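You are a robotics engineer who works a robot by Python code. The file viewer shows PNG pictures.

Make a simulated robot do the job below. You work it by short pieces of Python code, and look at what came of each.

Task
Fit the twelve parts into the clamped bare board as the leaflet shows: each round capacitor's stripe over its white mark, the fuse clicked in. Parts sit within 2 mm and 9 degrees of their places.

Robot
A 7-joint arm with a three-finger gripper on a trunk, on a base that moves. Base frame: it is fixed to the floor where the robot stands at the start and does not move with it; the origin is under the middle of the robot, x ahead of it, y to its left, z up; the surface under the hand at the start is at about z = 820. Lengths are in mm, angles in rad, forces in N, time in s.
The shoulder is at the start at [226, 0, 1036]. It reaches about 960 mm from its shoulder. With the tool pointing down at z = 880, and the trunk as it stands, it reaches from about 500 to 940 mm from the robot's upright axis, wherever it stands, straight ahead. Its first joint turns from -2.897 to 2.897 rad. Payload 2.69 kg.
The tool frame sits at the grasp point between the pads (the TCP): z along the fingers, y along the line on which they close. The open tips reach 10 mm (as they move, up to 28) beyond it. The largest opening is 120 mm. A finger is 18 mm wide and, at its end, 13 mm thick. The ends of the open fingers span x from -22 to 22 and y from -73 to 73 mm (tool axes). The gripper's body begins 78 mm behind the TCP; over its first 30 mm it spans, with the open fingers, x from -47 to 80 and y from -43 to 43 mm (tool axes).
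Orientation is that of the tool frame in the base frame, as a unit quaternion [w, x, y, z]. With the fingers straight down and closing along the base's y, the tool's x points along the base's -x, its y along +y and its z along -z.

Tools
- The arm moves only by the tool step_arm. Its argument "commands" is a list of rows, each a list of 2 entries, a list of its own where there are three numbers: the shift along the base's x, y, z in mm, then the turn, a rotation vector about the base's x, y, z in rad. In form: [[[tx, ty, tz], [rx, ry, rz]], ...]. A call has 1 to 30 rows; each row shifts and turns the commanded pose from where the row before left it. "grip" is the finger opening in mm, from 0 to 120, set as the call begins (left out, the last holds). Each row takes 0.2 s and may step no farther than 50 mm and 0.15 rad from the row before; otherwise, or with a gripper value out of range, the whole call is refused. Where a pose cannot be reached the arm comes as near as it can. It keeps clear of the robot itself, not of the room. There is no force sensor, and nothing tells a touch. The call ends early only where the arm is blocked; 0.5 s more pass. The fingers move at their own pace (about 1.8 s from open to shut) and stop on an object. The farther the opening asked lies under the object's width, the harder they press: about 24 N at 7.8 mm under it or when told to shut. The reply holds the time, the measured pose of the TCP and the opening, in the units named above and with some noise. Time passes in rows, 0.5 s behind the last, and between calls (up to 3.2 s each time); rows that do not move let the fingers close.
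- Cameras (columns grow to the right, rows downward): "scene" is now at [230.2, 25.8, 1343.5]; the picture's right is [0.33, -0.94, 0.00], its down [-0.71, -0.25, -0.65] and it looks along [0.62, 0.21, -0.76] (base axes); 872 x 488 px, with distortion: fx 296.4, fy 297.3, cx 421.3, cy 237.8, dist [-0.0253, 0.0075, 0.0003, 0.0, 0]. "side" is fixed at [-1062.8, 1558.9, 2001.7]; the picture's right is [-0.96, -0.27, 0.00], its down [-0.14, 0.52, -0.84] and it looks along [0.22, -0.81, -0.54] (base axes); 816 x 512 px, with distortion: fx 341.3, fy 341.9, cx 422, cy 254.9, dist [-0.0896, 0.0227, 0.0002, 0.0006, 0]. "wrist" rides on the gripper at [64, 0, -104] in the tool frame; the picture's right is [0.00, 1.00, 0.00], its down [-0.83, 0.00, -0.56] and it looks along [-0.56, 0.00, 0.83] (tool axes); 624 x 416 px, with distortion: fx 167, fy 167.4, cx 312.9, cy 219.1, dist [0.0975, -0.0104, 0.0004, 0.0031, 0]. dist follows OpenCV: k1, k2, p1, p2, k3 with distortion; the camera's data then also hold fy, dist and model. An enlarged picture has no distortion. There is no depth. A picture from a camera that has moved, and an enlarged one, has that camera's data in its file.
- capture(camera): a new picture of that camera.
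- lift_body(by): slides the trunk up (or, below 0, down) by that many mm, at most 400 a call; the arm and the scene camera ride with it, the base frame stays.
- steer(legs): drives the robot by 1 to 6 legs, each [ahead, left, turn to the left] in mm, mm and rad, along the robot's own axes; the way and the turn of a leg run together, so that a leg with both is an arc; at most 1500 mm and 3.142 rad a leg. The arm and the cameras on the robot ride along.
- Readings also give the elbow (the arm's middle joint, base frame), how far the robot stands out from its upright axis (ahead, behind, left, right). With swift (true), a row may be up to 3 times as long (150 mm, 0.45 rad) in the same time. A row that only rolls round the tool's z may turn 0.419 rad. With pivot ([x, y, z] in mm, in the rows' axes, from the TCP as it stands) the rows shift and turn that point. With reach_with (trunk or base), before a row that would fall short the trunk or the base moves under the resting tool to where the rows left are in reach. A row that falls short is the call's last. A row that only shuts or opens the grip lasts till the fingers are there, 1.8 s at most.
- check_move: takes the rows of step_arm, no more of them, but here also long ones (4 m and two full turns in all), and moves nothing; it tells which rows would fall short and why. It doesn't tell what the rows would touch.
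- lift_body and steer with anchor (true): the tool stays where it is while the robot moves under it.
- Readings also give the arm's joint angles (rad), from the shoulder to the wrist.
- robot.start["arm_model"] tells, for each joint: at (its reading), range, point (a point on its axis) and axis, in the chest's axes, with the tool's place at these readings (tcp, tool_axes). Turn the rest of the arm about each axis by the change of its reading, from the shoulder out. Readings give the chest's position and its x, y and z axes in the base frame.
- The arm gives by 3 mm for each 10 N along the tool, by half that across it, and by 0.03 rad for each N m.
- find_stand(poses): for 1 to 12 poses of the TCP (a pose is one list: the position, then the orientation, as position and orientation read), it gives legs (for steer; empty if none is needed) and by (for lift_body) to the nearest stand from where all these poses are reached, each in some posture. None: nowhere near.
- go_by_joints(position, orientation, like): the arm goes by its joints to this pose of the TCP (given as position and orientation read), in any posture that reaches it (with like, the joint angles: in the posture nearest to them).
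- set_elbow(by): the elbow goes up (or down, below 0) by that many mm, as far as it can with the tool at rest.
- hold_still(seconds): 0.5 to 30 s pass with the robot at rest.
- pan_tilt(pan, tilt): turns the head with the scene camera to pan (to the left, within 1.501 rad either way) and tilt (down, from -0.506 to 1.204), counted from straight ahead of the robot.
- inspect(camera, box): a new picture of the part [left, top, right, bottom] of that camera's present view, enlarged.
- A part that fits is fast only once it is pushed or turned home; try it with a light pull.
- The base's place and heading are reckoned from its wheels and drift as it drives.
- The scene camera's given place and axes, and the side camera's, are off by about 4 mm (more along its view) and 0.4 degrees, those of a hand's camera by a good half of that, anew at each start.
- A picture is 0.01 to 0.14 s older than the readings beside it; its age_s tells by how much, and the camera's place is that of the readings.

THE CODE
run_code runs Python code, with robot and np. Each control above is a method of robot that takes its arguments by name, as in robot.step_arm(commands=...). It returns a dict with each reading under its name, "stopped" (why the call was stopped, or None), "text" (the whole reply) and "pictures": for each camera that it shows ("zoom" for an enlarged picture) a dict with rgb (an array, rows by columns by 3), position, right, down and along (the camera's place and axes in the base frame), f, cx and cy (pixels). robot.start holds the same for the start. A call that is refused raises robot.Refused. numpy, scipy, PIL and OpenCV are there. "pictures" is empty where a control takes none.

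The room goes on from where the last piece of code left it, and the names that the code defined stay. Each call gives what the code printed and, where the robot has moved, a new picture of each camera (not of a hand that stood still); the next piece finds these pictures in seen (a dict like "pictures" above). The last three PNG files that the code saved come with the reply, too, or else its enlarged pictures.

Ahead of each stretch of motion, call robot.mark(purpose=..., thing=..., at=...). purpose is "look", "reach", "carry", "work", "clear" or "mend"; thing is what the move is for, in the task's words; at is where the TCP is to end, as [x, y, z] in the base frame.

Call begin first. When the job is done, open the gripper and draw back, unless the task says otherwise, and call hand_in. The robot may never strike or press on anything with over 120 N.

Request:
begin()

```text
The code runs in /workdir/runs/start0.
t: 0.0
position: [338.1, -416.8, 1048.5]
orientation: [0.0, 0.0, 1.0, 0.0]
finger_gap: 120.1
joint angles: [0.374, 1.794, 1.08, 1.822, 1.204, 1.97, 0.815]
elbow: [537.6, -153.6, 1131.5]
trunk travel left (down, up): [-613.0, 0.0]
robot x, y, heading: [-2.1, 0.5, 0.004]
stands out: [605.0, 306.0, 306.0, 497.0]
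chest position: [125.5, -0.6, 1037.7]
chest axes: [[1.0, 0.0, 0.0], [0.0, 1.0, 0.0], [0.0, 0.0, 1.0]]
head pan, tilt: [0.335, 0.859]
at 0 s; pictures: scene, wrist, side
```

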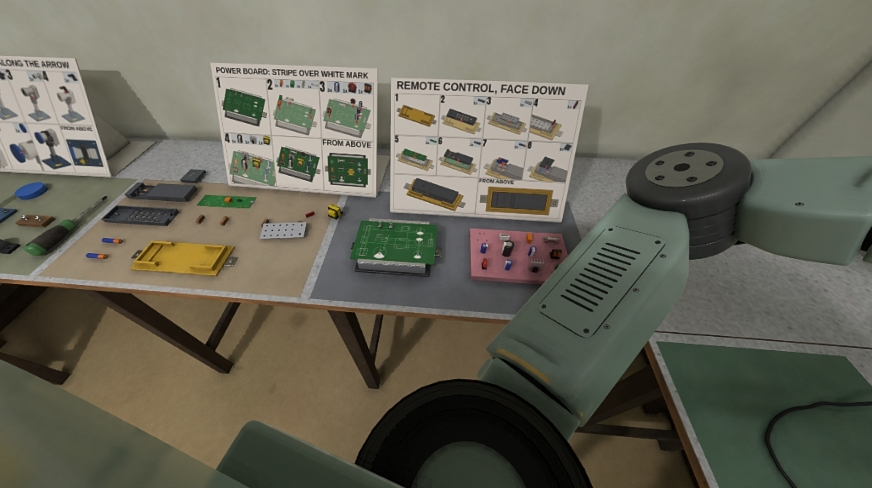

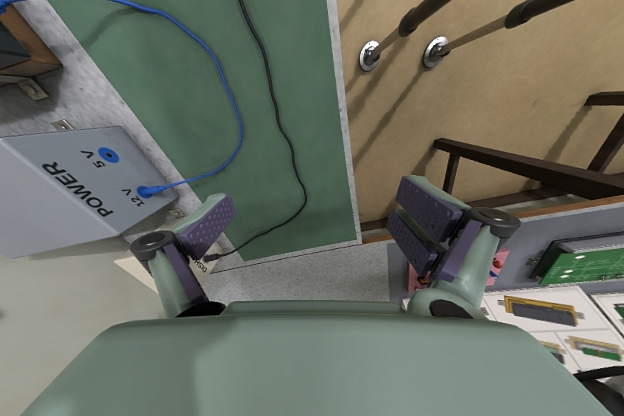

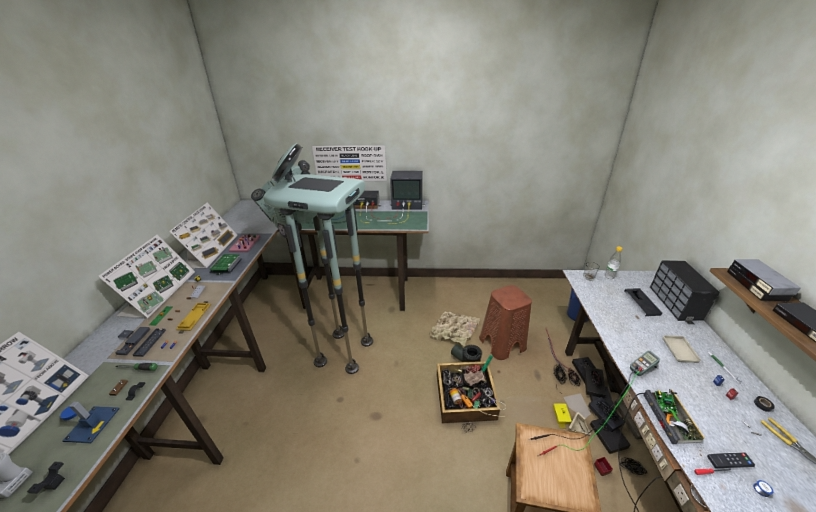

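```python
import numpy as np, cv2
from PIL import Image
print(robot.start.keys())
print({k:v for k,v in robot.start.items() if k not in('pictures','text')})
r=robot.inspect(camera='scene',box=[205,55,385,205])
print(r['text']); z=r['pictures']['zoom']; print({k:(v if k!='rgb' else v.shape) for k,v in z.items()})
Image.fromarray(z['rgb']).save('a.png')
r=robot.inspect(camera='scene',box=[340,200,460,290]); Image.fromarray(r['pictures']['zoom']['rgb']).save('b.png')
r=robot.inspect(camera='scene',box=[460,205,580,295]); Image.fromarray(r['pictures']['zoom']['rgb']).save('c.png')
```

```text
dict_keys(['stopped', 'text', 't', 'position', 'orientation', 'finger_gap', 'joint angles', 'elbow', 'trunk travel left (down, up)', 'robot x, y, heading', 'stands out', 'chest position', 'chest axes', 'head pan, tilt', 'pictures', 'arm_model'])
{'stopped': None, 't': 0.0, 'position': [338.1, -416.8, 1048.5], 'orientation': [0.0, 0.0, 1.0, 0.0], 'finger_gap': 120.1, 'joint angles': [0.374, 1.794, 1.08, 1.822, 1.204, 1.97, 0.815], 'elbow': [537.6, -153.6, 1131.5], 'trunk travel left (down, up)': [-613.0, 0.0], 'robot x, y, heading': [-2.1, 0.5, 0.004], 'stands out': [605.0, 306.0, 306.0, 497.0], 'chest position': [125.5, -0.6, 1037.7], 'chest axes': [[1.0, 0.0, 0.0], [0.0, 1.0, 0.0], [0.0, 0.0, 1.0]], 'head pan, tilt': [0.335, 0.859], 'arm_model': {'at': [0.37298, 1.79507, 1.08018, 1.8223, 1.2048, 1.97083, 0.81489], 'range': [[-2.86234, 2.86234], [-1.15192, 2.16421], [-2.56563, 2.56563], [0.03491, 2.56563], [-2.86234, 2.86234], [-2.00713, 2.00713], [-3.00197, 3.00197]], 'point': [[100.0, 0.0, 100.0], [100.0, 0.0, 0.0], [198.1, -38.4, 24.0], [412.1, -155.5, 96.3], [366.7, -251.7, 152.8], [212.0, -415.8, 248.1], [212.0, -415.8, 178.1]], 'axis': [[0.0, 0.0, -1.0], [-0.3644, -0.9313, 0.0],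 [0.9079, -0.3552, 0.2224], [0.011, -0.5102, -0.86], [-0.6317, -0.6702, 0.3896], [0.7277, -0.6858, 0.0001], [-0.0001, -0.0002, -1.0]], 'slides': [False, False, False, False, False, False, False], 'tcp': [212.0, -415.9, 12.7], 'tool_axes': [[-1.0, -0.0002, 0.0001], [-0.0002, 1.0, -0.0002], [-0.0001, -0.0002, -1.0]]}}
3.19 times; it has an f, cx and cy of its own
{'position': array([ 230.2,   25.8, 1343.5]), 'right': array([ 0.3287, -0.9444,  0.    ]), 'down': array([-0.7148, -0.2488, -0.6536]), 'along': array([ 0.6173,  0.2149, -0.7568]), 'f': 945.0, 'cx': 844.7, 'cy': 591.5, 'age_s': 0.047, 'rgb': (487, 872, 3)}
at 0 s; pictures: a.png, b.png, c.png
```

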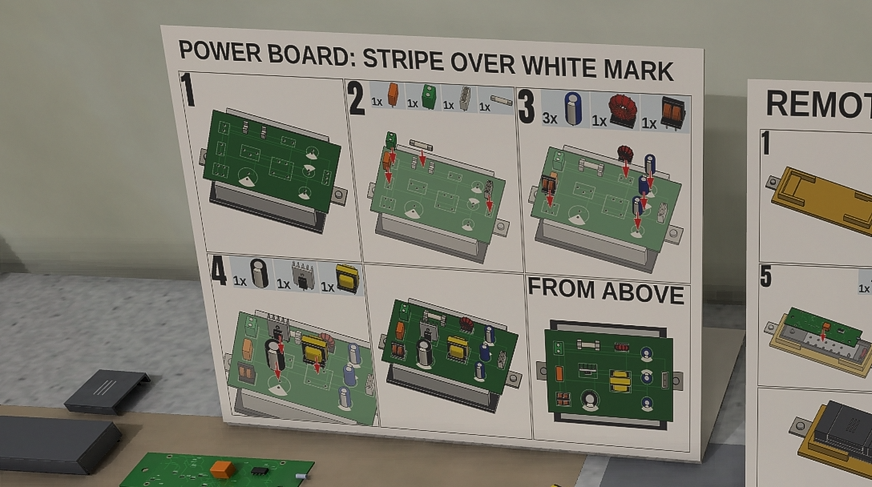

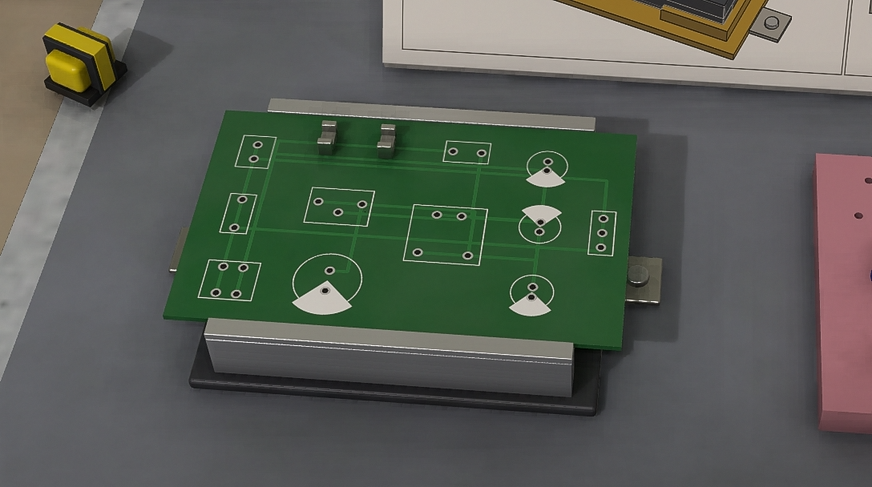

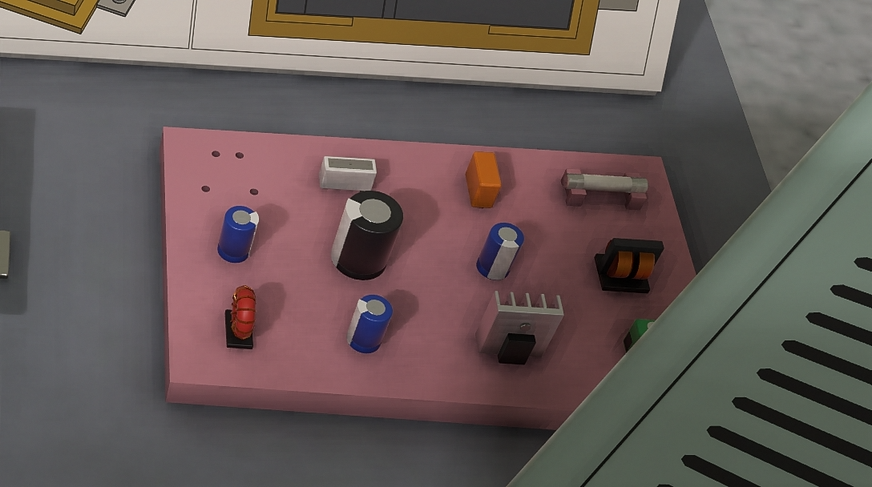

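```python
def zoom(box,name,cam='scene'):
    r=robot.inspect(camera=cam,box=box); z=r['pictures']['zoom']; 
    if name: Image.fromarray(z['rgb']).save(name)
    return z
z=zoom([262,75,330,135],'a.png'); print(z['f'],z['rgb'].shape)
z=zoom([315,78,383,138],'b.png')
z=zoom([315,138,383,198],'c.png')
```

```text
2351.3 (487, 872, 3)
at 0 s; pictures: a.png, b.png, c.png
```

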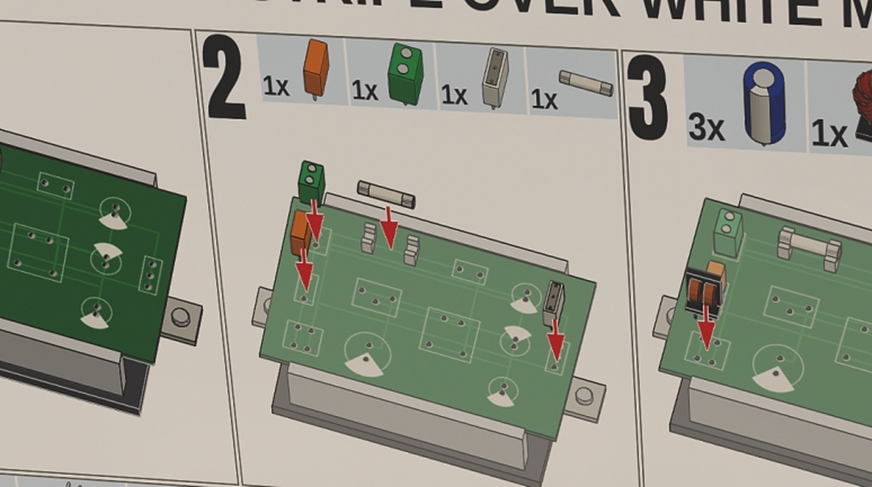

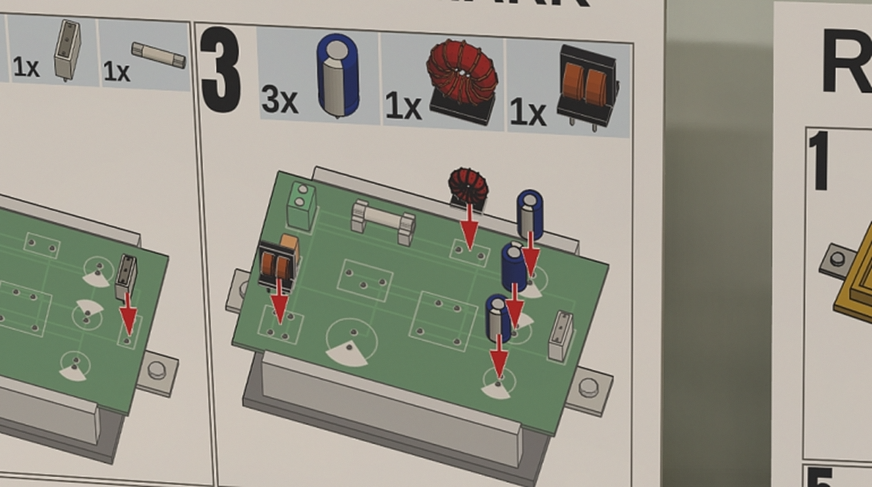

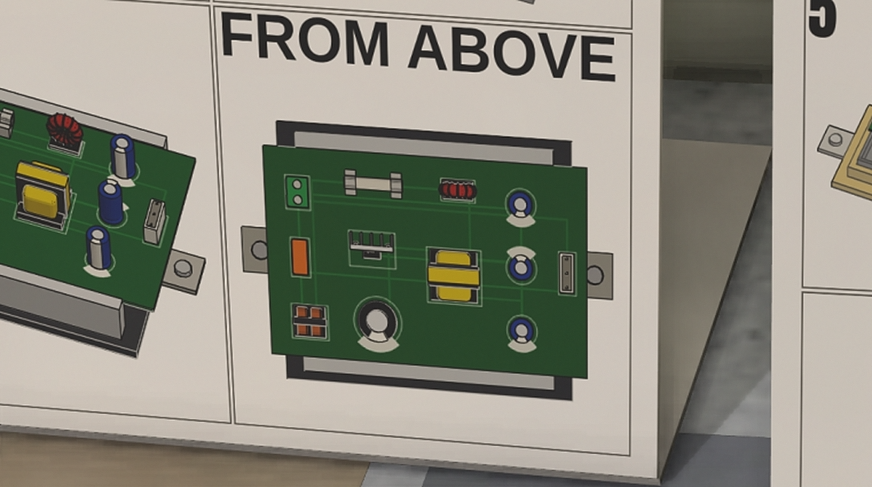

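```python
z=zoom([215,130,285,195],'a.png')
z=zoom([265,135,330,195],'b.png')
z=zoom([305,190,365,230],'c.png')
```

```text
at 0 s; pictures: a.png, b.png, c.png
```

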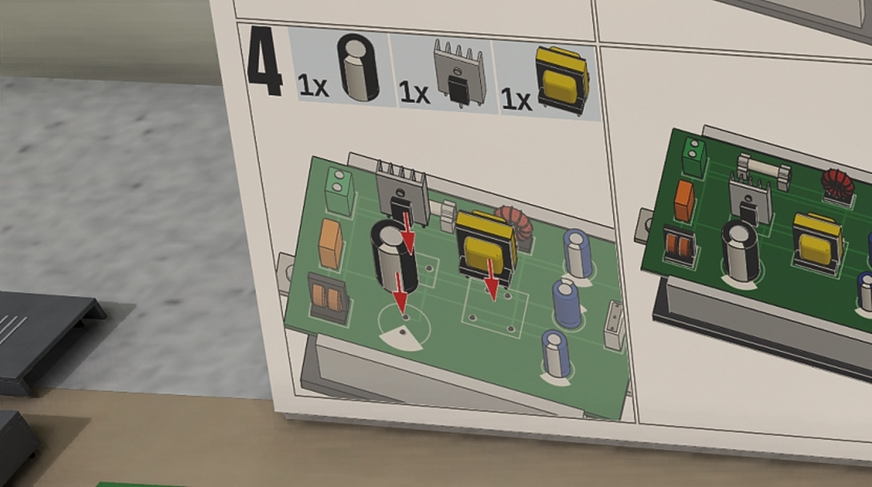

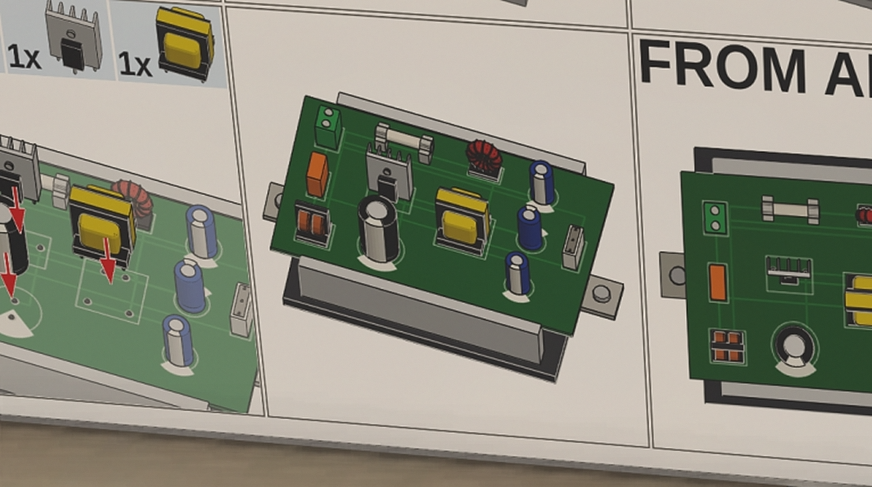

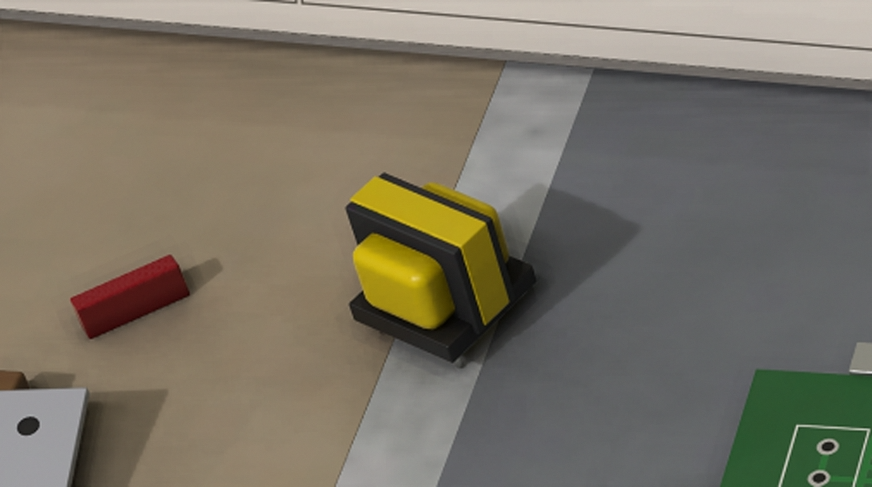

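```python
def ray(p,u,v):
    d=p['along']+p['right']*(u-p['cx'])/p['f']+p['down']*(v-p['cy'])/p['f']
    return np.array(p['position'],float), d/np.linalg.norm(d)
def hit(p,u,v,z):
    o,d=ray(p,u,v); return o+d*(z-o[2])/d[2]
def proj(p,X):
    X=np.array(X,float)-p['position']; w=X@p['along']
    return np.stack([p['cx']+p['f']*(X@p['right'])/w, p['cy']+p['f']*(X@p['down'])/w],-1)
zb0=zoom([340,200,460,290],None); zf0=zoom([460,205,580,295],None); zt0=zoom([305,190,365,230],None)
np.set_printoptions(precision=1,suppress=True)
for z in (845,855):
  print([hit(zb0,*q,z) for q in [(226,111),(637,135),(621,348),(164,316)]])
print([hit(zf0,*q,840) for q in [(163,127),(661,156),(168,382)]])
print(hit(zt0,455,362,822))
s=robot.start['pictures']['scene']; print({k:v for k,v in s.items() if k!='rgb'})
print([hit(s,*q,820) for q in [(0,280),(310,303),(500,320),(390,218),(565,222),(230,194),(377,200)]])
zoom([170,130,330,290],'a.png','side')
zoom([380,150,540,300],'b.png','wrist')
zoom([110,170,270,320],'c.png','wrist')
```

```text
[array([640.9, 317.7, 845. ]), array([685.7, 146. , 845. ]), array([577.3, 118.8, 845. ]), array([533.7, 290.3, 845. ])]
[array([632.7, 311.9, 855. ]), array([676.5, 143.6, 855. ]), array([570.3, 116.9, 855. ]), array([527.6, 285. , 855. ])]
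[array([704.9,  72.1, 840. ]), array([ 757.6, -129.8,  840. ]), array([578.2,  40.8, 840. ])]
[642.4 390.1 822. ]
{'position': array([ 230.2,   25.8, 1343.5]), 'right': array([ 0.3, -0.9,  0. ]), 'down': array([-0.7, -0.2, -0.7]), 'along': array([ 0.6,  0.2, -0.8]), 'f': 296.4, 'cx': 421.3, 'cy': 237.8, 'fy': 297.3, 'dist': array([-0.,  0.,  0.,  0.,  0.]), 'model': 'radial', 'age_s': 0.047}
[array([260. , 963.2, 820. ]), array([425.9, 325.1, 820. ]), array([512.8, -32.7, 820. ]), array([692.9, 269. , 820. ]), array([ 821. , -140.8,  820. ]), array([635.2, 708.7, 820. ]), array([742.7, 327.2, 820. ])]
at 0 s; pictures: a.png, b.png, c.png
```

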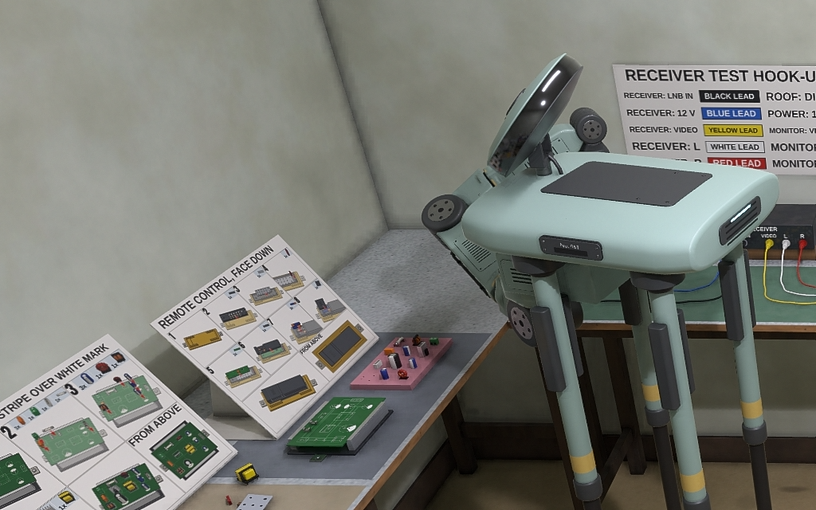

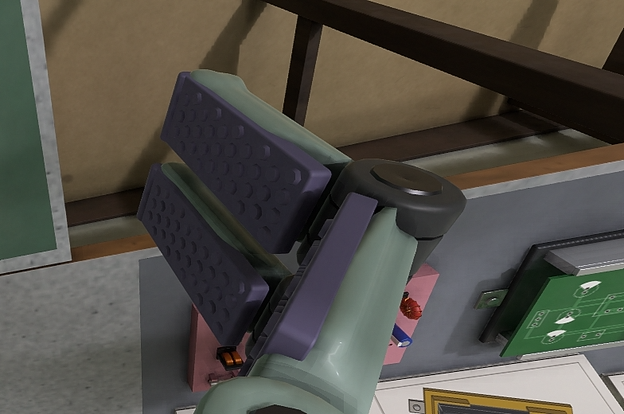

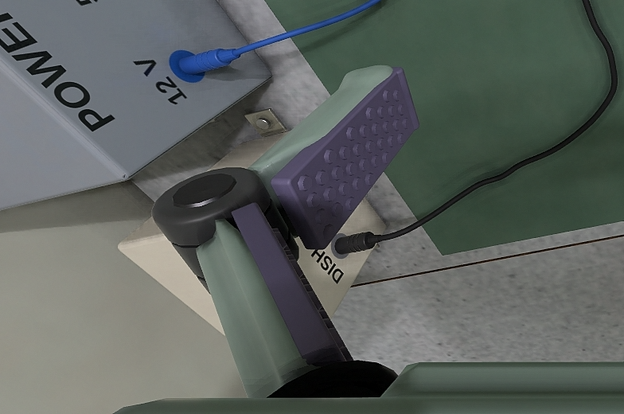

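```python
Z={}
Z['b1']=zoom([345,205,445,275],'a.png'); print(Z['b1']['f'])
Z['w_b']=zoom([520,225,624,295],'b.png','wrist'); print({k:v for k,v in Z['w_b'].items() if k!='rgb'})
Z['s_b']=zoom([200,225,275,280],'c.png','side')
```

```text
2064.9
{'position': array([ 274.6, -416.7, 1152.9]), 'right': array([-0.,  1.,  0.]), 'down': array([0.8, 0. , 0.6]), 'along': array([ 0.6,  0. , -0.8]), 'f': 1104.5, 'cx': -1160.5, 'cy': -32.2, 'age_s': 0.026}
at 0 s; pictures: a.png, b.png, c.png
```

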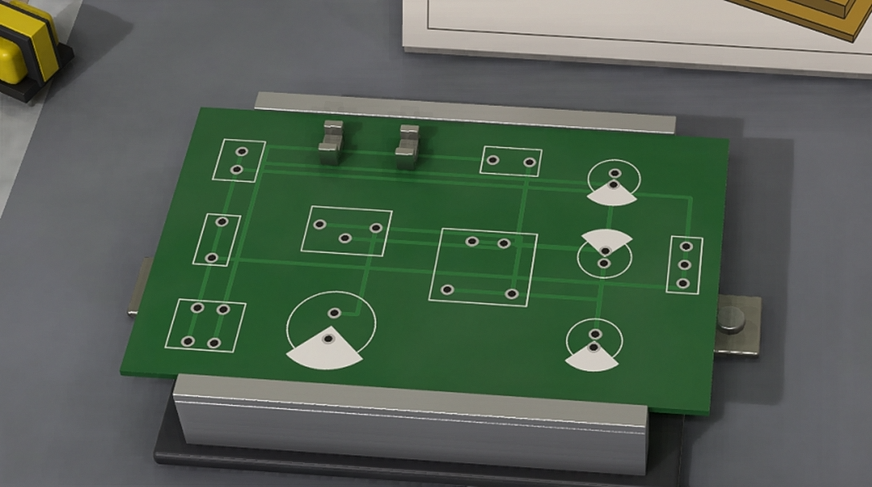

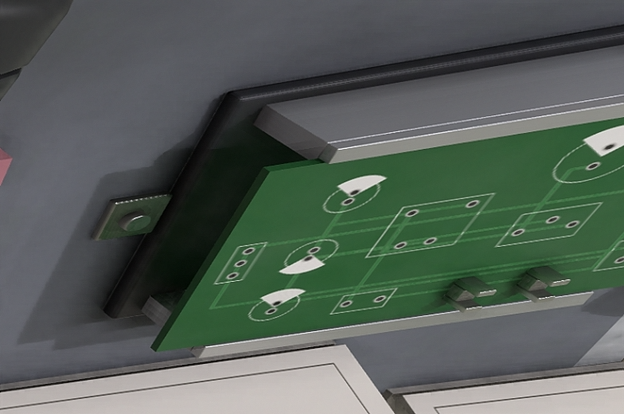

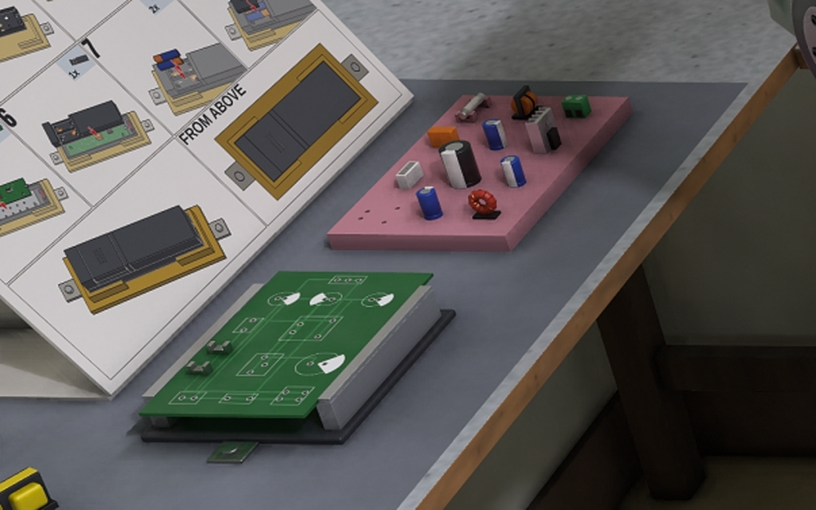

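```python
from scipy.optimize import least_squares
from scipy.spatial.transform import Rotation as Rot
from scipy import ndimage as ndi
def refine(p,uv,r=4):
    g=p['rgb'].astype(float).mean(2); u,v=uv
    for _ in range(6):
        ys,xs=np.mgrid[int(round(v))-r-1:int(round(v))+r+2,int(round(u))-r-1:int(round(u))+r+2]
        w=g[ys,xs]; m=np.hypot(xs-u,ys-v)<=r
        lo,hi=w[m].min(),np.percentile(w[m],85)
        ww=np.clip((lo+0.5*(hi-lo))-w,0,None)*m
        u,v=(ww*xs).sum()/ww.sum(),(ww*ys).sum()/ww.sum()
    return np.array([u,v])
H0={'term':[(242,151),(237,169)],'film':[(222,222),(211,258)],'choke':[(197,308),(223,309),(188,341),(214,343)],
'sink':[(320,224),(345,238),(376,228)],'big':[(334,313),(328,339)],'tor':[(493,160),(529,162)],
'trafo':[(472,241),(504,243),(447,289),(512,294)],'c1':[(615,173),(613,185)],'c2':[(605,251),(604,263)],'c3':[(595,334),(593,347)],'conn':[(686,246),(685,264),(683,283)]}
H0={k:[refine(Z['b1'],q) for q in v] for k,v in H0.items()}
def tri(obs):
    A=np.zeros((3,3));b=np.zeros(3)
    for p,uv in obs:
        o,d=ray(p,*uv); M=np.eye(3)-np.outer(d,d); A+=M; b+=M@o
    X=np.linalg.solve(A,b)
    return X,[float(np.linalg.norm(np.cross(X-ray(p,*uv)[0],ray(p,*uv)[1]))) for p,uv in obs]
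for k,i,q in [('trafo',0,(431,241)),('trafo',1,(401,245)),('trafo',2,(473,204)),('trafo',3,(412,213)),('conn',0,(234,276)),('conn',2,(248,251)),('big',0,(593,166)),('tor',0,(380,299))]:
    print(k,tri([(Z['b1'],H0[k][i]),(Z['w_b'],q)]))
print(tri([(Z['b1'],(709,411)),(Z['w_b'],(268,168)),(Z['s_b'],(433,273))]))
print(tri([(Z['b1'],(729,139)),(Z['w_b'],(156,351)),(Z['s_b'],(277,271))]))
Z['f1']=zoom([465,215,570,290],'a.png')
Z['s_f']=zoom([225,225,270,255],'b.png','side')
Z['s_t']=zoom([185,265,225,290],'c.png','side')
```

```text
trafo (array([602.1, 205.4, 856.6]), [4.29246799955293, 4.2924679995528745])
trafo (array([604.7, 195.9, 856.4]), [4.333347273985735, 4.333347273985765])
trafo (array([582.1, 205.5, 856.3]), [4.276701809801713, 4.276701809801553])
trafo (array([587.1, 186.5, 856.2]), [4.235487053682422, 4.235487053682503])
conn (array([622.1, 142.4, 856.8]), [4.011330852823873, 4.0113308528237095])
conn (array([608.4, 139. , 856. ]), [3.9775972980860974, 3.977597298086192])
big (array([562.5, 234. , 856.1]), [4.395753557610103, 4.395753557610008])
tor (array([635.8, 211.9, 856.8]), [4.259699181281946, 4.25969918128198])
(array([565.8, 118.3, 850.9]), [6.713929578876029, 3.036819534504042, 4.719247838105879])
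(array([671.6, 145.9, 851.9]), [6.283649982608329, 3.196703759491565, 4.183827549193898])
at 0 s; pictures: a.png, b.png, c.png
```

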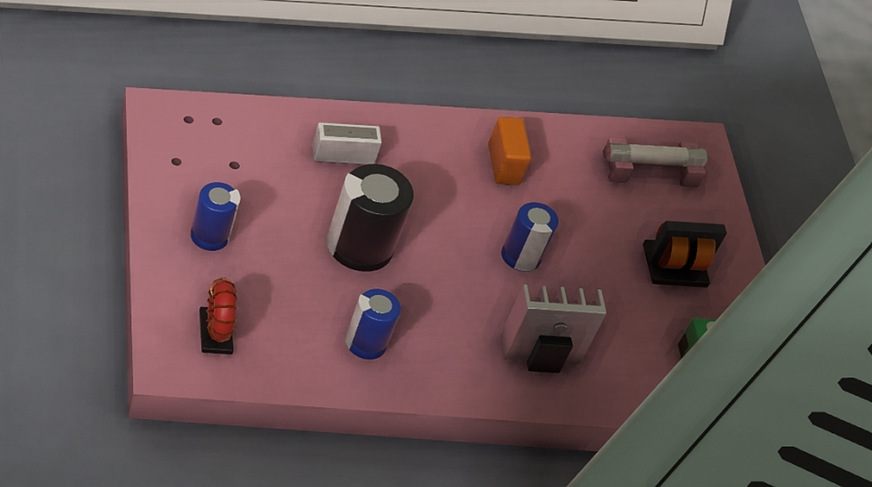

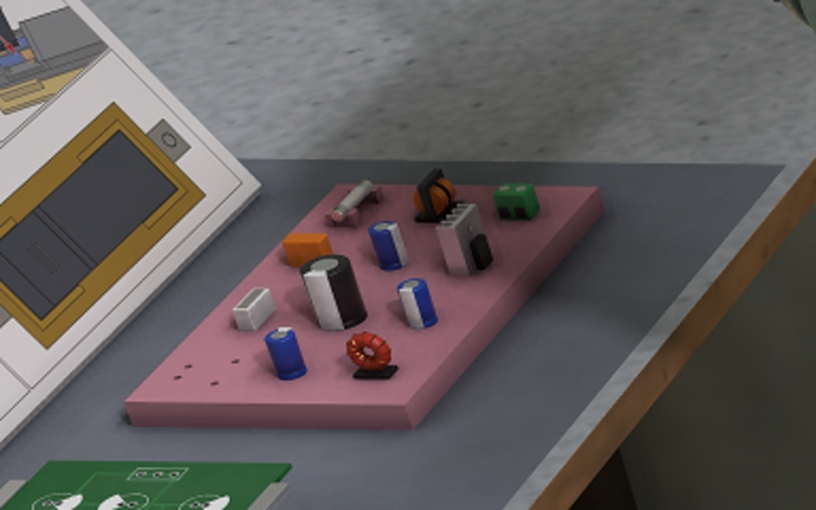

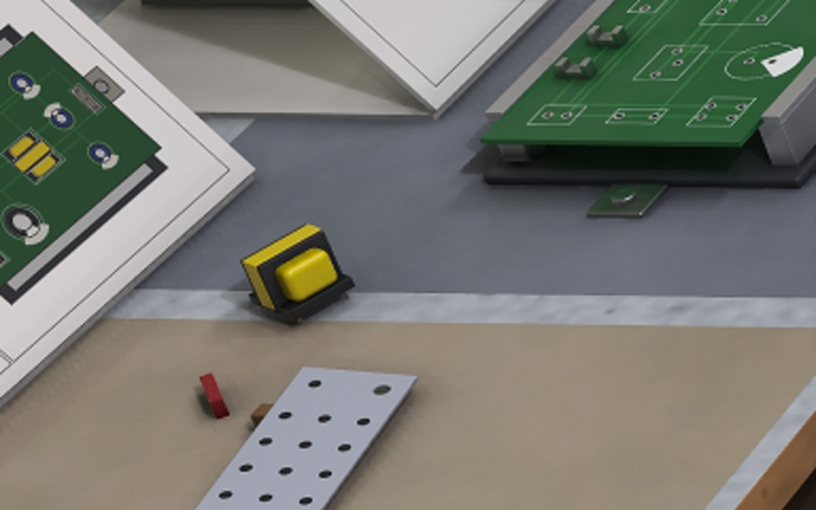

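```python
zb=852.
C=np.array([hit(Z['b1'],*q,zb) for q in [(201,107.5),(729,139),(709,411),(121,371.5)]])
O=C.mean(0); U=(C[1]-C[0]+C[2]-C[3]); U/=np.linalg.norm(U); V=np.cross([0,0,1],U)
print(O,U*1000,V*1000,np.degrees(np.arctan2(V[1],V[0])))
def uv(X): X=np.array(X)-O; return np.stack([X@U,X@V],-1)
print(uv(C))
for k,v in H0.items():
    P=uv([hit(Z['b1'],*q,zb) for q in v]); print(k,P.mean(0),(P-P.mean(0)).round(2).tolist())
print('clips',uv([hit(Z['b1'],*q,zb) for q in [(320,163),(338,164),(397,168),(415,169)]]))
zf=838
print('foam',uv([hit(Z['f1'],*q,zf) for q in [(126,87),(724,124),(130,395)]]))
print('foam holes',uv([hit(Z['f1'],*q,zf) for q in [(188,120),(217,121),(176,161.5),(234.5,165)]]))
for n,q in dict(c_a=(210,234),big=(360,247),c_b=(522,255),c_c=(367,342),tor=(217,335),conn=(345,155),film=(506,165),choke=(677,266)).items():
    print(n,uv(hit(Z['f1'],*q,zf)))
print(tri([(Z['f1'],(126,87)),(Z['s_f'],(126,403))]),tri([(Z['f1'],(130,395)),(Z['s_f'],(409,403))]),tri([(Z['f1'],(129,418)),(Z['s_f'],(414,429))]))
for n,a,b in [('big',(380,188),(327,263)),('ca',(217,194),(282,333)),('cb',(539,216),(384,227)),('cc',(380,303),(412,285)),('film',(512,137),(305,236)),('conn',(350,131),(255,295)),('tor',(223,290),(368,334)),('fuse',(657,150),(352,197)),('choke',(694,228),(431,176)),('sink',(565,303),(459,214))]:
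    X,e=tri([(Z['f1'],a),(Z['s_f'],b)]); print(n,X,uv(X),np.round(e,1))
```

```text
[604.3 215.5 852. ] [ 250.  -968.2    0. ] [968.2 250.   -0. ] 14.480265855116613
[[-87.3  54.7]
 [ 87.7  54.8]
 [ 87.1 -54.8]
 [-87.6 -54.7]]
term [-69.9  32.4] [[0.03, 3.99], [-0.03, -3.99]]
film [-70.1  -1.4] [[0.04, 7.48], [-0.04, -7.48]]
choke [-66.4 -35.3] [[-3.96, 6.47], [4.01, 6.48], [-3.99, -6.45], [3.95, -6.5]]
sink [-30.3   5.8] [[-8.97, 1.65], [-0.02, -3.33], [8.99, 1.69]]
big [-28.5 -32.4] [[0.04, 4.97], [-0.04, -4.97]]
tor [17.7 39.3] [[-6.0, 0.02], [6.0, -0.02]]
trafo [14.5 -5.5] [[-4.92, 9.93], [5.06, 9.96], [-10.05, -9.93], [9.91, -9.96]]
c1 [51.7 34.3] [[0.0, 2.46], [-0.0, -2.46]]
c2 [51.5  1.4] [[0.02, 2.52], [-0.02, -2.52]]
c3 [ 51.2 -31.6] [[0.02, 2.5], [-0.02, -2.5]]
conn [76.4  0.3] [[0.05, 7.48], [-0.0, 0.03], [-0.04, -7.52]]
clips [[-43.6  33.3]
 [-37.7  33.3]
 [-18.4  33.1]
 [-12.6  33.2]]
foam [[164.6  63.6]
 [374.   63.1]
 [162.6 -68.2]]
foam holes [[186.   49.5]
 [196.2  49.8]
 [181.   29.7]
 [201.   29.8]]
c_a [191.   -1.5]
big [240.5  -2.9]
c_b [293.8  -1.9]
c_c [238.7 -41.7]
tor [191.  -42.9]
conn [239.6  37.5]
film [294.6  37.5]
choke [344.2  -2.4]
(array([706.8,  70.9, 830.7]), [5.40844084388353, 5.408440843883478]) (array([576.9,  39. , 832. ]), [5.509661522512202, 5.509661522512281]) (array([579.6,  38. , 816.4]), [4.985539216266198, 4.985539216266071])
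big [660.7 -19.9 862.3] [242.   -4.3] [5.3 5.3]
ca [647.6  29.4 854.1] [191.   -4.6] [5.7 5.7]
cb [675.5 -71.9 851.4] [296.1  -3. ] [5.6 5.6]
cc [623.6 -28.1 851. ] [240.7 -42.3] [5.4 5.4]
film [712.3 -60.4 847.1] [294.2  35.6] [5.1 5.1]
conn [697.3  -7.9 846.1] [239.6  34.1] [5.6 5.6]
tor [609.1  19.5 853.9] [191.  -44.4] [6.2 6.2]
fuse [ 729.  -109.5  840.1] [345.9  39.4] [5.6 5.6]
choke [ 686.5 -119.6  852.4] [345.1  -4.3] [5.2 5.2]
sink [637.  -81.4 858.5] [295.7 -42.6] [4.9 4.9]
at 0 s; pictures: none, as the robot has not moved
```

```python
YAW0=np.arctan2(V[1],V[0])
def W(u,v,z): X=O+U*u+V*v; return np.array([X[0],X[1],z])
R0=np.diag([-1.,1,-1])
def Rz(a): return Rot.from_rotvec([0,0,a]).as_matrix()
def Rtool(yaw): return Rz(YAW0+yaw)@R0
def quatR(q): return Rot.from_quat([q[1],q[2],q[3],q[0]]).as_matrix()
cmd={'p':np.array(robot.start['position'],float),'R':R0.copy()}
def rows_to(p,R,p0=None,R_0=None):
    p0=cmd['p'] if p0 is None else p0; R_0=cmd['R'] if R_0 is None else R_0
    return [[(np.array(p)-p0).tolist(),Rot.from_matrix(R@R_0.T).as_rotvec().tolist()]]
def chk(poses):
    rows=[];p0=cmd['p'];Rr=cmd['R']
    for p,R in poses:
        rows+=rows_to(p,R,p0,Rr); p0=np.array(p);Rr=R
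    r=robot.check_move(commands=rows); print(r['text'])
h=np.pi/2
chk([(W(294,37,940),Rtool(0)),(W(294,37,868),Rtool(0)),(W(294,37,940),Rtool(0)),(W(-70,0,940),Rtool(0)),(W(-70,0,880),Rtool(0))])
for y in (h,-h):
  chk([(W(294,37,940),Rtool(0)),(W(345,37,868),Rtool(y)),(W(345,-42,868),Rtool(y)),(W(-70,-35,940),Rtool(y)),(W(-70,-35,880),Rtool(y)),(W(-165,85,870),Rtool(y))])
print(uv(hit(zt0,455,362,822)),uv(hit(zb0,383,66,822)),uv(hit(zb0,872,94,822)))
```

```text
every row is in reach
every row is in reach
would fall short: row 2, 3, 4, 5, 6 (row 2: joint 7 at its end (1 is at the shoulder); short by 20.0 mm and 0.349 rad; another posture of the arm reaches the last pose; with reach_with the robot looks for a place from which the rows are in reach)
[-159.5   80.4] [-31.8 117.3] [193.1 117.5]
at 0 s; pictures: scene, wrist, side
```

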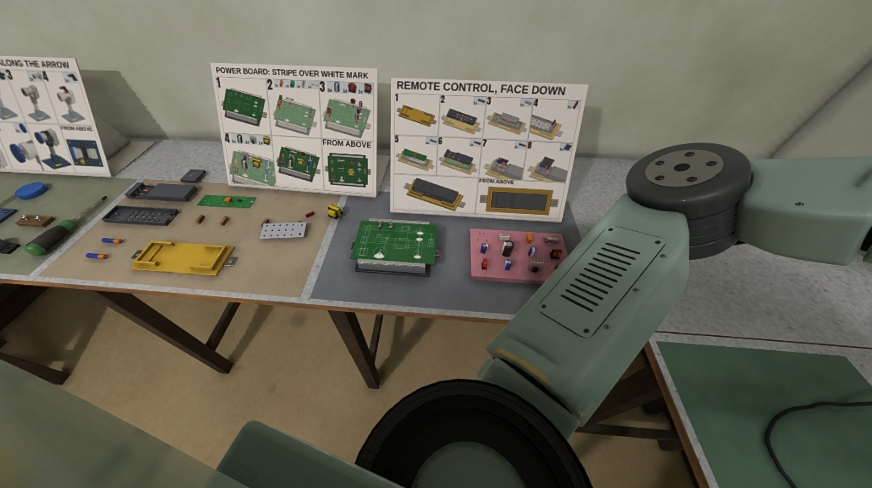

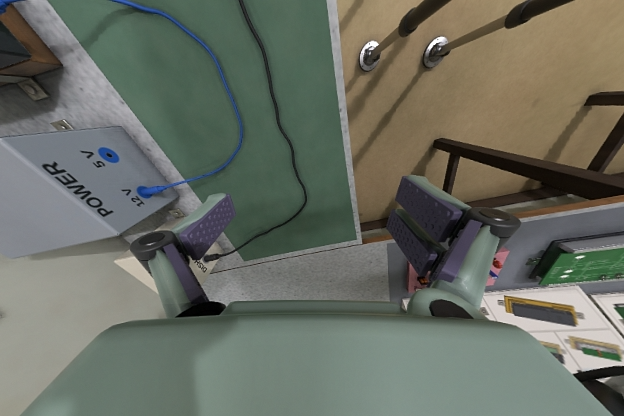

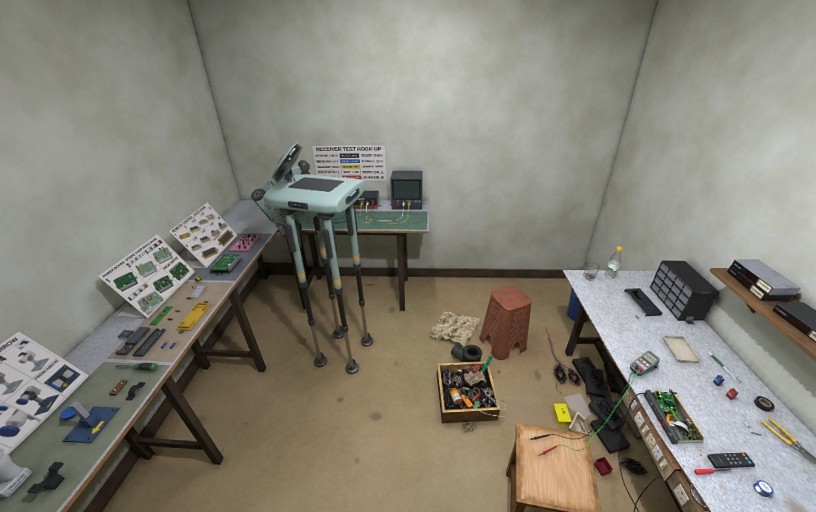

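```python
from scipy.interpolate import PchipInterpolator
LOG=[]
cmd['yaw']=-YAW0
def state(r):
    return dict(p=np.array(r['position'],float),R=quatR(r['orientation']),gap=r['finger_gap'],t=r['t'],q=r['joint angles'],chest=r.get('chest position'))
last=state(robot.start)
def send(poses,grip=None):
    """poses: list of (p,R) absolute, one per row"""
    global last
    rows=[];p0=cmd['p'];Rr=cmd['R']
    for p,R in poses:
        rows+=rows_to(p,R,p0,Rr); p0=np.array(p,float);Rr=R
    kw={} if grip is None else {'grip':float(grip)}
    r=robot.step_arm(commands=rows,**kw)
    cmd['p']=p0;cmd['R']=Rr
    last=state(r); LOG.append((dict(cmd),last))
    e=last['p']-p0
    print('t',r['t'],'at uv',uv(last['p']),'z',last['p'][2],'err(u,v,z)',np.array([e@U,e@V,e[2]]),'rot err mrad',Rot.from_matrix(last['R']@Rr.T).as_rotvec()*1000,'gap',r['finger_gap'],'stopped',r['stopped'])
    if r['stopped']: print(r['text'])
    return r
def path(wps,R1=None,vmax=42,wmax=0.13,turn=(0,1),minrows=2):
    """smooth path from the commanded pose through wps; turn = part of the way in which the hand turns"""
    P=np.array([cmd['p']]+[np.array(w,float) for w in wps]); R_0=cmd['R']; R1=R_0 if R1 is None else R1
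    d=np.r_[0,np.cumsum(np.linalg.norm(np.diff(P,axis=0),axis=1)+1e-6)]
    f=PchipInterpolator(d/d[-1],P,axis=0)
    rv=Rot.from_matrix(R1@R_0.T).as_rotvec()
    for n in range(minrows,31):
        t=np.arange(n+1)/n; s=0.45*t+0.55*(3*t**2-2*t**3)
        Q=f(s); a=np.clip((t-turn[0])/(turn[1]-turn[0]),0,1)
        if np.linalg.norm(np.diff(Q,axis=0),axis=1).max()<=vmax and np.diff(a).max()*np.linalg.norm(rv)<=wmax: break
    return [(Q[i],Rot.from_rotvec(rv*a[i]).as_matrix()@R_0) for i in range(1,n+1)]
robot.mark(purpose='reach',thing='orange film capacitor',at=W(294.4,37,866).tolist())
r=send(path([W(400,-90,1015),W(294.4,30,945)],Rtool(0),vmax=48),grip=20)
print(r['text'])
```

```text
t 3.3 at uv [292.1  30.6] z 946.1 err(u,v,z) [-2.3  0.6  1.1] rot err mrad [ 2.2 -1.7 -0. ] gap 19.9 stopped None
t: 3.3
position: [707.0, -59.6, 946.1]
orientation: [0.001, -0.126, 0.992, 0.001]
finger_gap: 19.9
joint angles: [-0.794, 1.766, 1.356, 1.791, 1.332, 1.735, 1.854]
elbow: [496.9, 227.8, 1112.7]
joints allow a turn about the tool's z of: [1.047, -4.887]
trunk travel left (down, up): [-613.0, 0.0]
robot x, y, heading: [-2.1, 0.5, 0.004]
stands out: [756.0, 306.0, 306.0, 306.0]
chest position: [125.5, -0.7, 1037.2]
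chest axes: [[1.0, 0.0, 0.0], [0.0, 1.0, 0.0001], [0.0, -0.0001, 1.0]]
head pan, tilt: [0.335, 0.859]
at 3 s; pictures: scene, wrist, side
```

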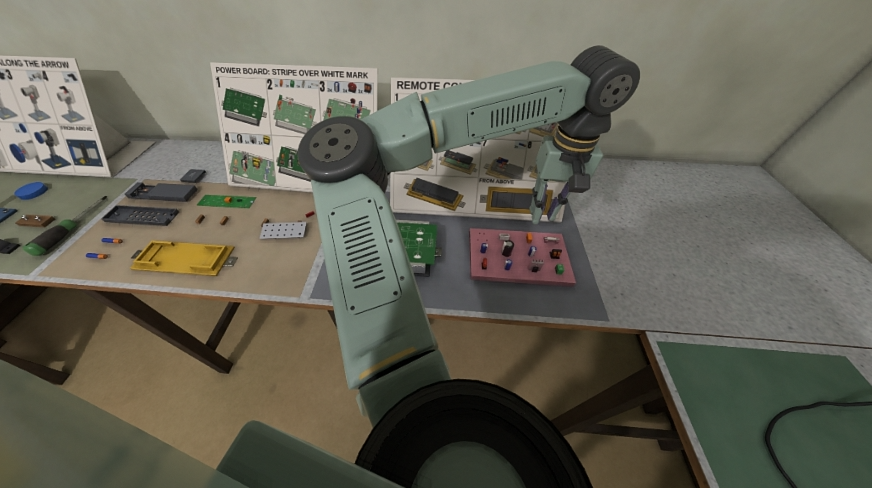

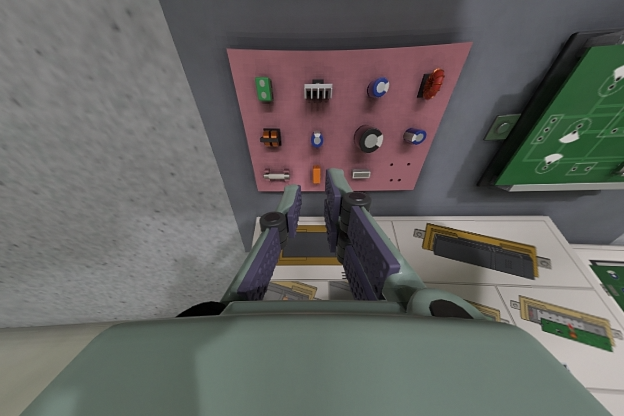

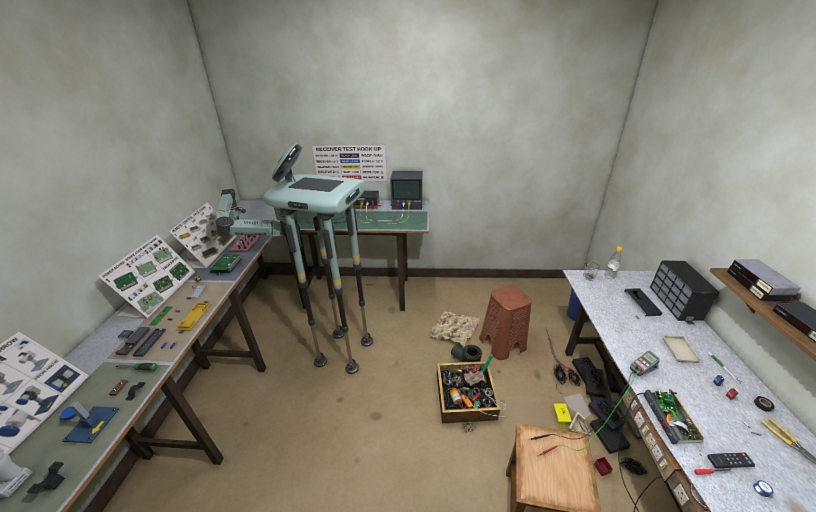

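```python
np.set_printoptions(precision=2,suppress=True)
r=robot.capture(camera='wrist'); print(r['text']); print({k:v for k,v in r['pictures']['wrist'].items() if k!='rgb'})
Z['w1_all']=zoom([220,30,480,200],'a.png','wrist')
Z['w1_f']=zoom([262,150,366,220],'b.png','wrist')
Z['s1_f']=zoom([490,170,610,250],'c.png')
print({k:v for k,v in Z['w1_f'].items() if k!='rgb'})
print({k:v for k,v in Z['s1_f'].items() if k!='rgb'})
```

```text
taken
{'position': array([ 644.9,  -75.9, 1049.4]), 'right': array([-0.25,  0.97,  0.  ]), 'down': array([0.8 , 0.21, 0.56]), 'along': array([ 0.54,  0.14, -0.83]), 'f': 167.0, 'cx': 312.9, 'cy': 219.1, 'fy': 167.4, 'dist': array([ 0.1 , -0.01,  0.  ,  0.  ,  0.  ]), 'model': 'radial', 'age_s': 0.044}
{'position': array([ 644.9,  -75.9, 1049.4]), 'right': array([-0.25,  0.97,  0.  ]), 'down': array([0.8 , 0.21, 0.56]), 'along': array([ 0.54,  0.14, -0.83]), 'f': 1004.7, 'cx': 306.2, 'cy': 408.3, 'age_s': 0.044}
{'position': array([ 230.2,   25.7, 1343. ]), 'right': array([ 0.33, -0.94, -0.  ]), 'down': array([-0.71, -0.25, -0.65]), 'along': array([ 0.62,  0.21, -0.76]), 'f': 1792.1, 'cx': -348.3, 'cy': 413.1, 'age_s': 0.032}
at 3 s; pictures: a.png, b.png, c.png
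```

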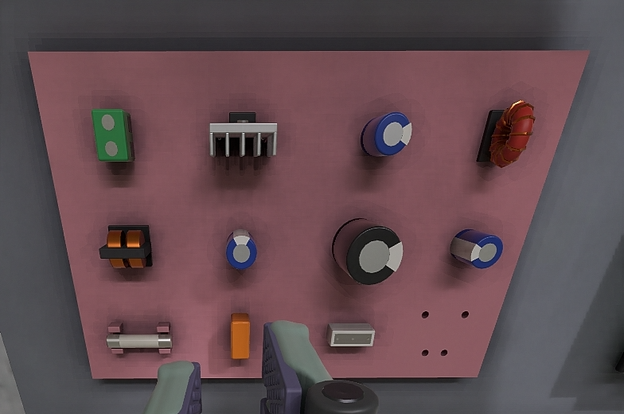

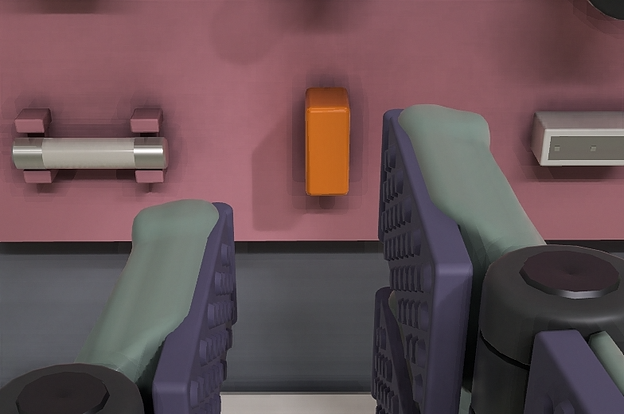

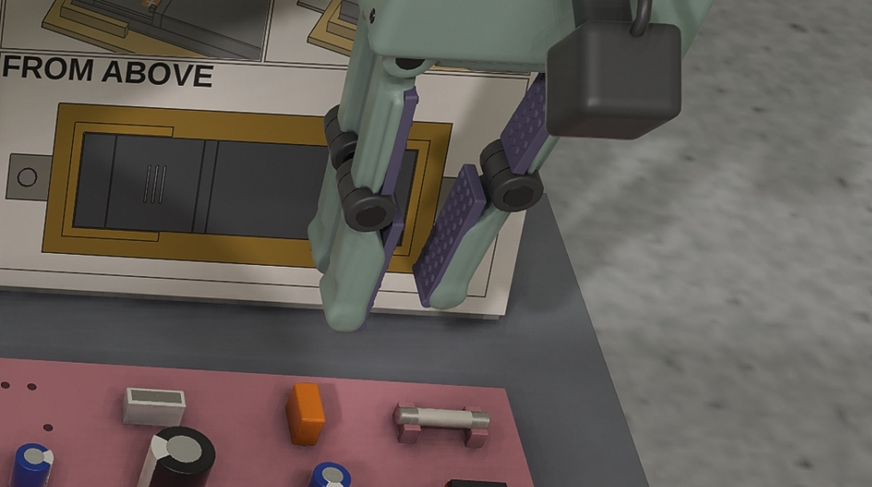

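```python
print(r.keys())
def toolframe(p):
    # tool pose implied by a wrist picture's nominal camera data
    a=np.arctan2(0.56,0.83)
    Rc=np.stack([p['right'],p['down'],p['along']],1)
    return Rc
p=Z['w1_f']; Rc=toolframe(p); Rt=last['R']
print('cam axes in tool',(Rt.T@Rc).round(4).tolist(),'cam pos in tool',Rt.T@(p['position']-last['p']))
p0=robot.start['pictures']['wrist']; print(p0['right'].tolist(),p0['down'].tolist(),p0['along'].tolist(),p0['position'].tolist())
def T(X): return last['R'].T@(np.array(X)-last['p'])
def hit_tool(p,u,v,axis,val):
    o,d=ray(p,u,v); o=T(o); d=last['R'].T@d; return o+d*(val-o[axis])/d[axis]
for q,y in [((234,207),-10),((237,305),-10),((385,111),10),((380,228),10),((376,292),10),((437,265),10),((200,385),-10)]:
    print(q,hit_tool(p,*q,1,y))
for a,b in [((232,205),(429,305)),((386,110),(365,329)),((570,270),(372,212)),((62,408),(518,192))]:
    X,e=tri([(p,a),(Z['s1_f'],b)]); print(T(X),e)
for a,b in [((425,314.5),(176,161.5)),((465,314.5),(0,0)),((425,353),(217,121)),((444.5,353),(188,120)),((588,52),(130,395)),((476,377),(126,87)),((93,378),(724,124))]:
    if b==(0,0): b=(176,161.5)
    elif a==(425,314.5): b=(234.5,165)
    X,e=tri([(Z['w1_all'],a),(Z['f1'],b)]); print(X,uv(X),np.round(e,2))
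Z['w1_b']=zoom([480,20,624,200],'a.png','wrist')
```

```text
dict_keys(['stopped', 'text', 'taken', 'pictures'])
cam axes in tool [[0.0038, -0.8316, -0.5554], [1.0, 0.0025, 0.0032], [-0.0013, -0.5553, 0.8317]] cam pos in tool [  63.97   -0.08 -103.44]
[-0.0062, 1.0, 0.0004] [0.8316, 0.005, 0.5555] [0.5555, 0.0037, -0.8316] [274.6, -416.7, 1152.9]
(234, 207) [  8.17 -10.    31.81]
(237, 305) [ -6.77 -10.    30.29]
(385, 111) [25.47 10.   20.65]
(380, 228) [10.29 10.   19.73]
(376, 292) [ 0.08 10.   21.3 ]
(437, 265) [ 30.92  10.   -34.45]
(200, 385) [ 12.07 -10.   -21.74]
[ 17.33 -11.36  15.06] [3.018733893628819, 3.0187338936289705]
[27.6   8.54 18.11] [1.7688698553038322, 1.7688698553038467]
[ 29.66  20.59 -32.26] [0.2088455360624593, 0.2088455360624617]
[ 20.23 -21.06 -36.04] [1.9932491915077495, 1.9932491915077906]
[678.86  29.   844.12] [199.25  25.5 ] [0.95 0.95]
[674.18  48.08 843.59] [179.61  25.74] [0.77 0.77]
[696.18  38.46 844.71] [194.42  44.64] [0.8 0.8]
[693.75  48.14 844.34] [184.44  44.7 ] [0.86 0.86]
[578.57  41.73 839.28] [161.85 -68.42] [0.79 0.79]
[701.79  71.74 843.95] [163.6   58.39] [0.32 0.32]
[ 752.66 -125.17  844.08] [366.98  58.41] [3.69 3.69]
at 3 s; pictures: a.png
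```

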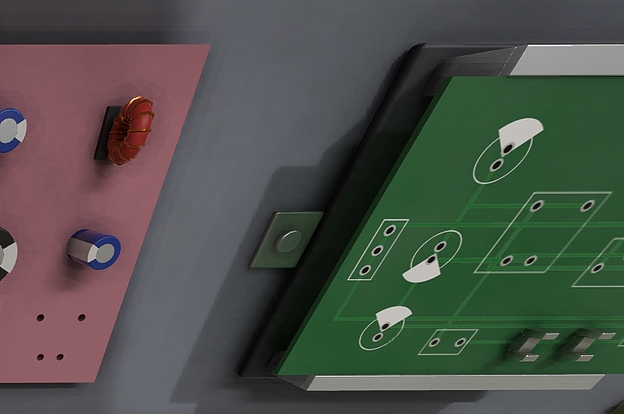

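```python
import time
t0=time.time()
for i in range(3):
    z=zoom([262,150,366,220],None,'wrist'); print(z['position'].tolist(),z['right'].tolist(),z['along'].tolist())
print(time.time()-t0)
print(seen['wrist']['position'].tolist(),seen['wrist']['right'].tolist(),seen['wrist']['along'].tolist(),seen['wrist']['dist'].tolist())
Z['w1_a']=zoom([240,60,344,130],'a.png','wrist')
Z['w1_c']=zoom([345,55,449,125],'b.png','wrist')
Z['w1_d']=zoom([340,120,444,190],'c.png','wrist')
Z['w1_e']=zoom([240,115,344,185],None,'wrist')
```

```text
[644.9, -75.9, 1049.4] [-0.2537, 0.9673, 0.003] [0.5384, 0.1438, -0.8304]
[644.9, -75.9, 1049.4] [-0.2537, 0.9673, 0.003] [0.5384, 0.1438, -0.8304]
[644.9, -75.9, 1049.4] [-0.2537, 0.9673, 0.003] [0.5384, 0.1438, -0.8304]
2.062387228012085
[644.9, -75.9, 1049.4] [-0.2537, 0.9673, 0.003] [0.5384, 0.1438, -0.8304] [0.0975, -0.0104, 0.0004, 0.0031, 0.0]
at 3 s; pictures: a.png, b.png, c.png
```

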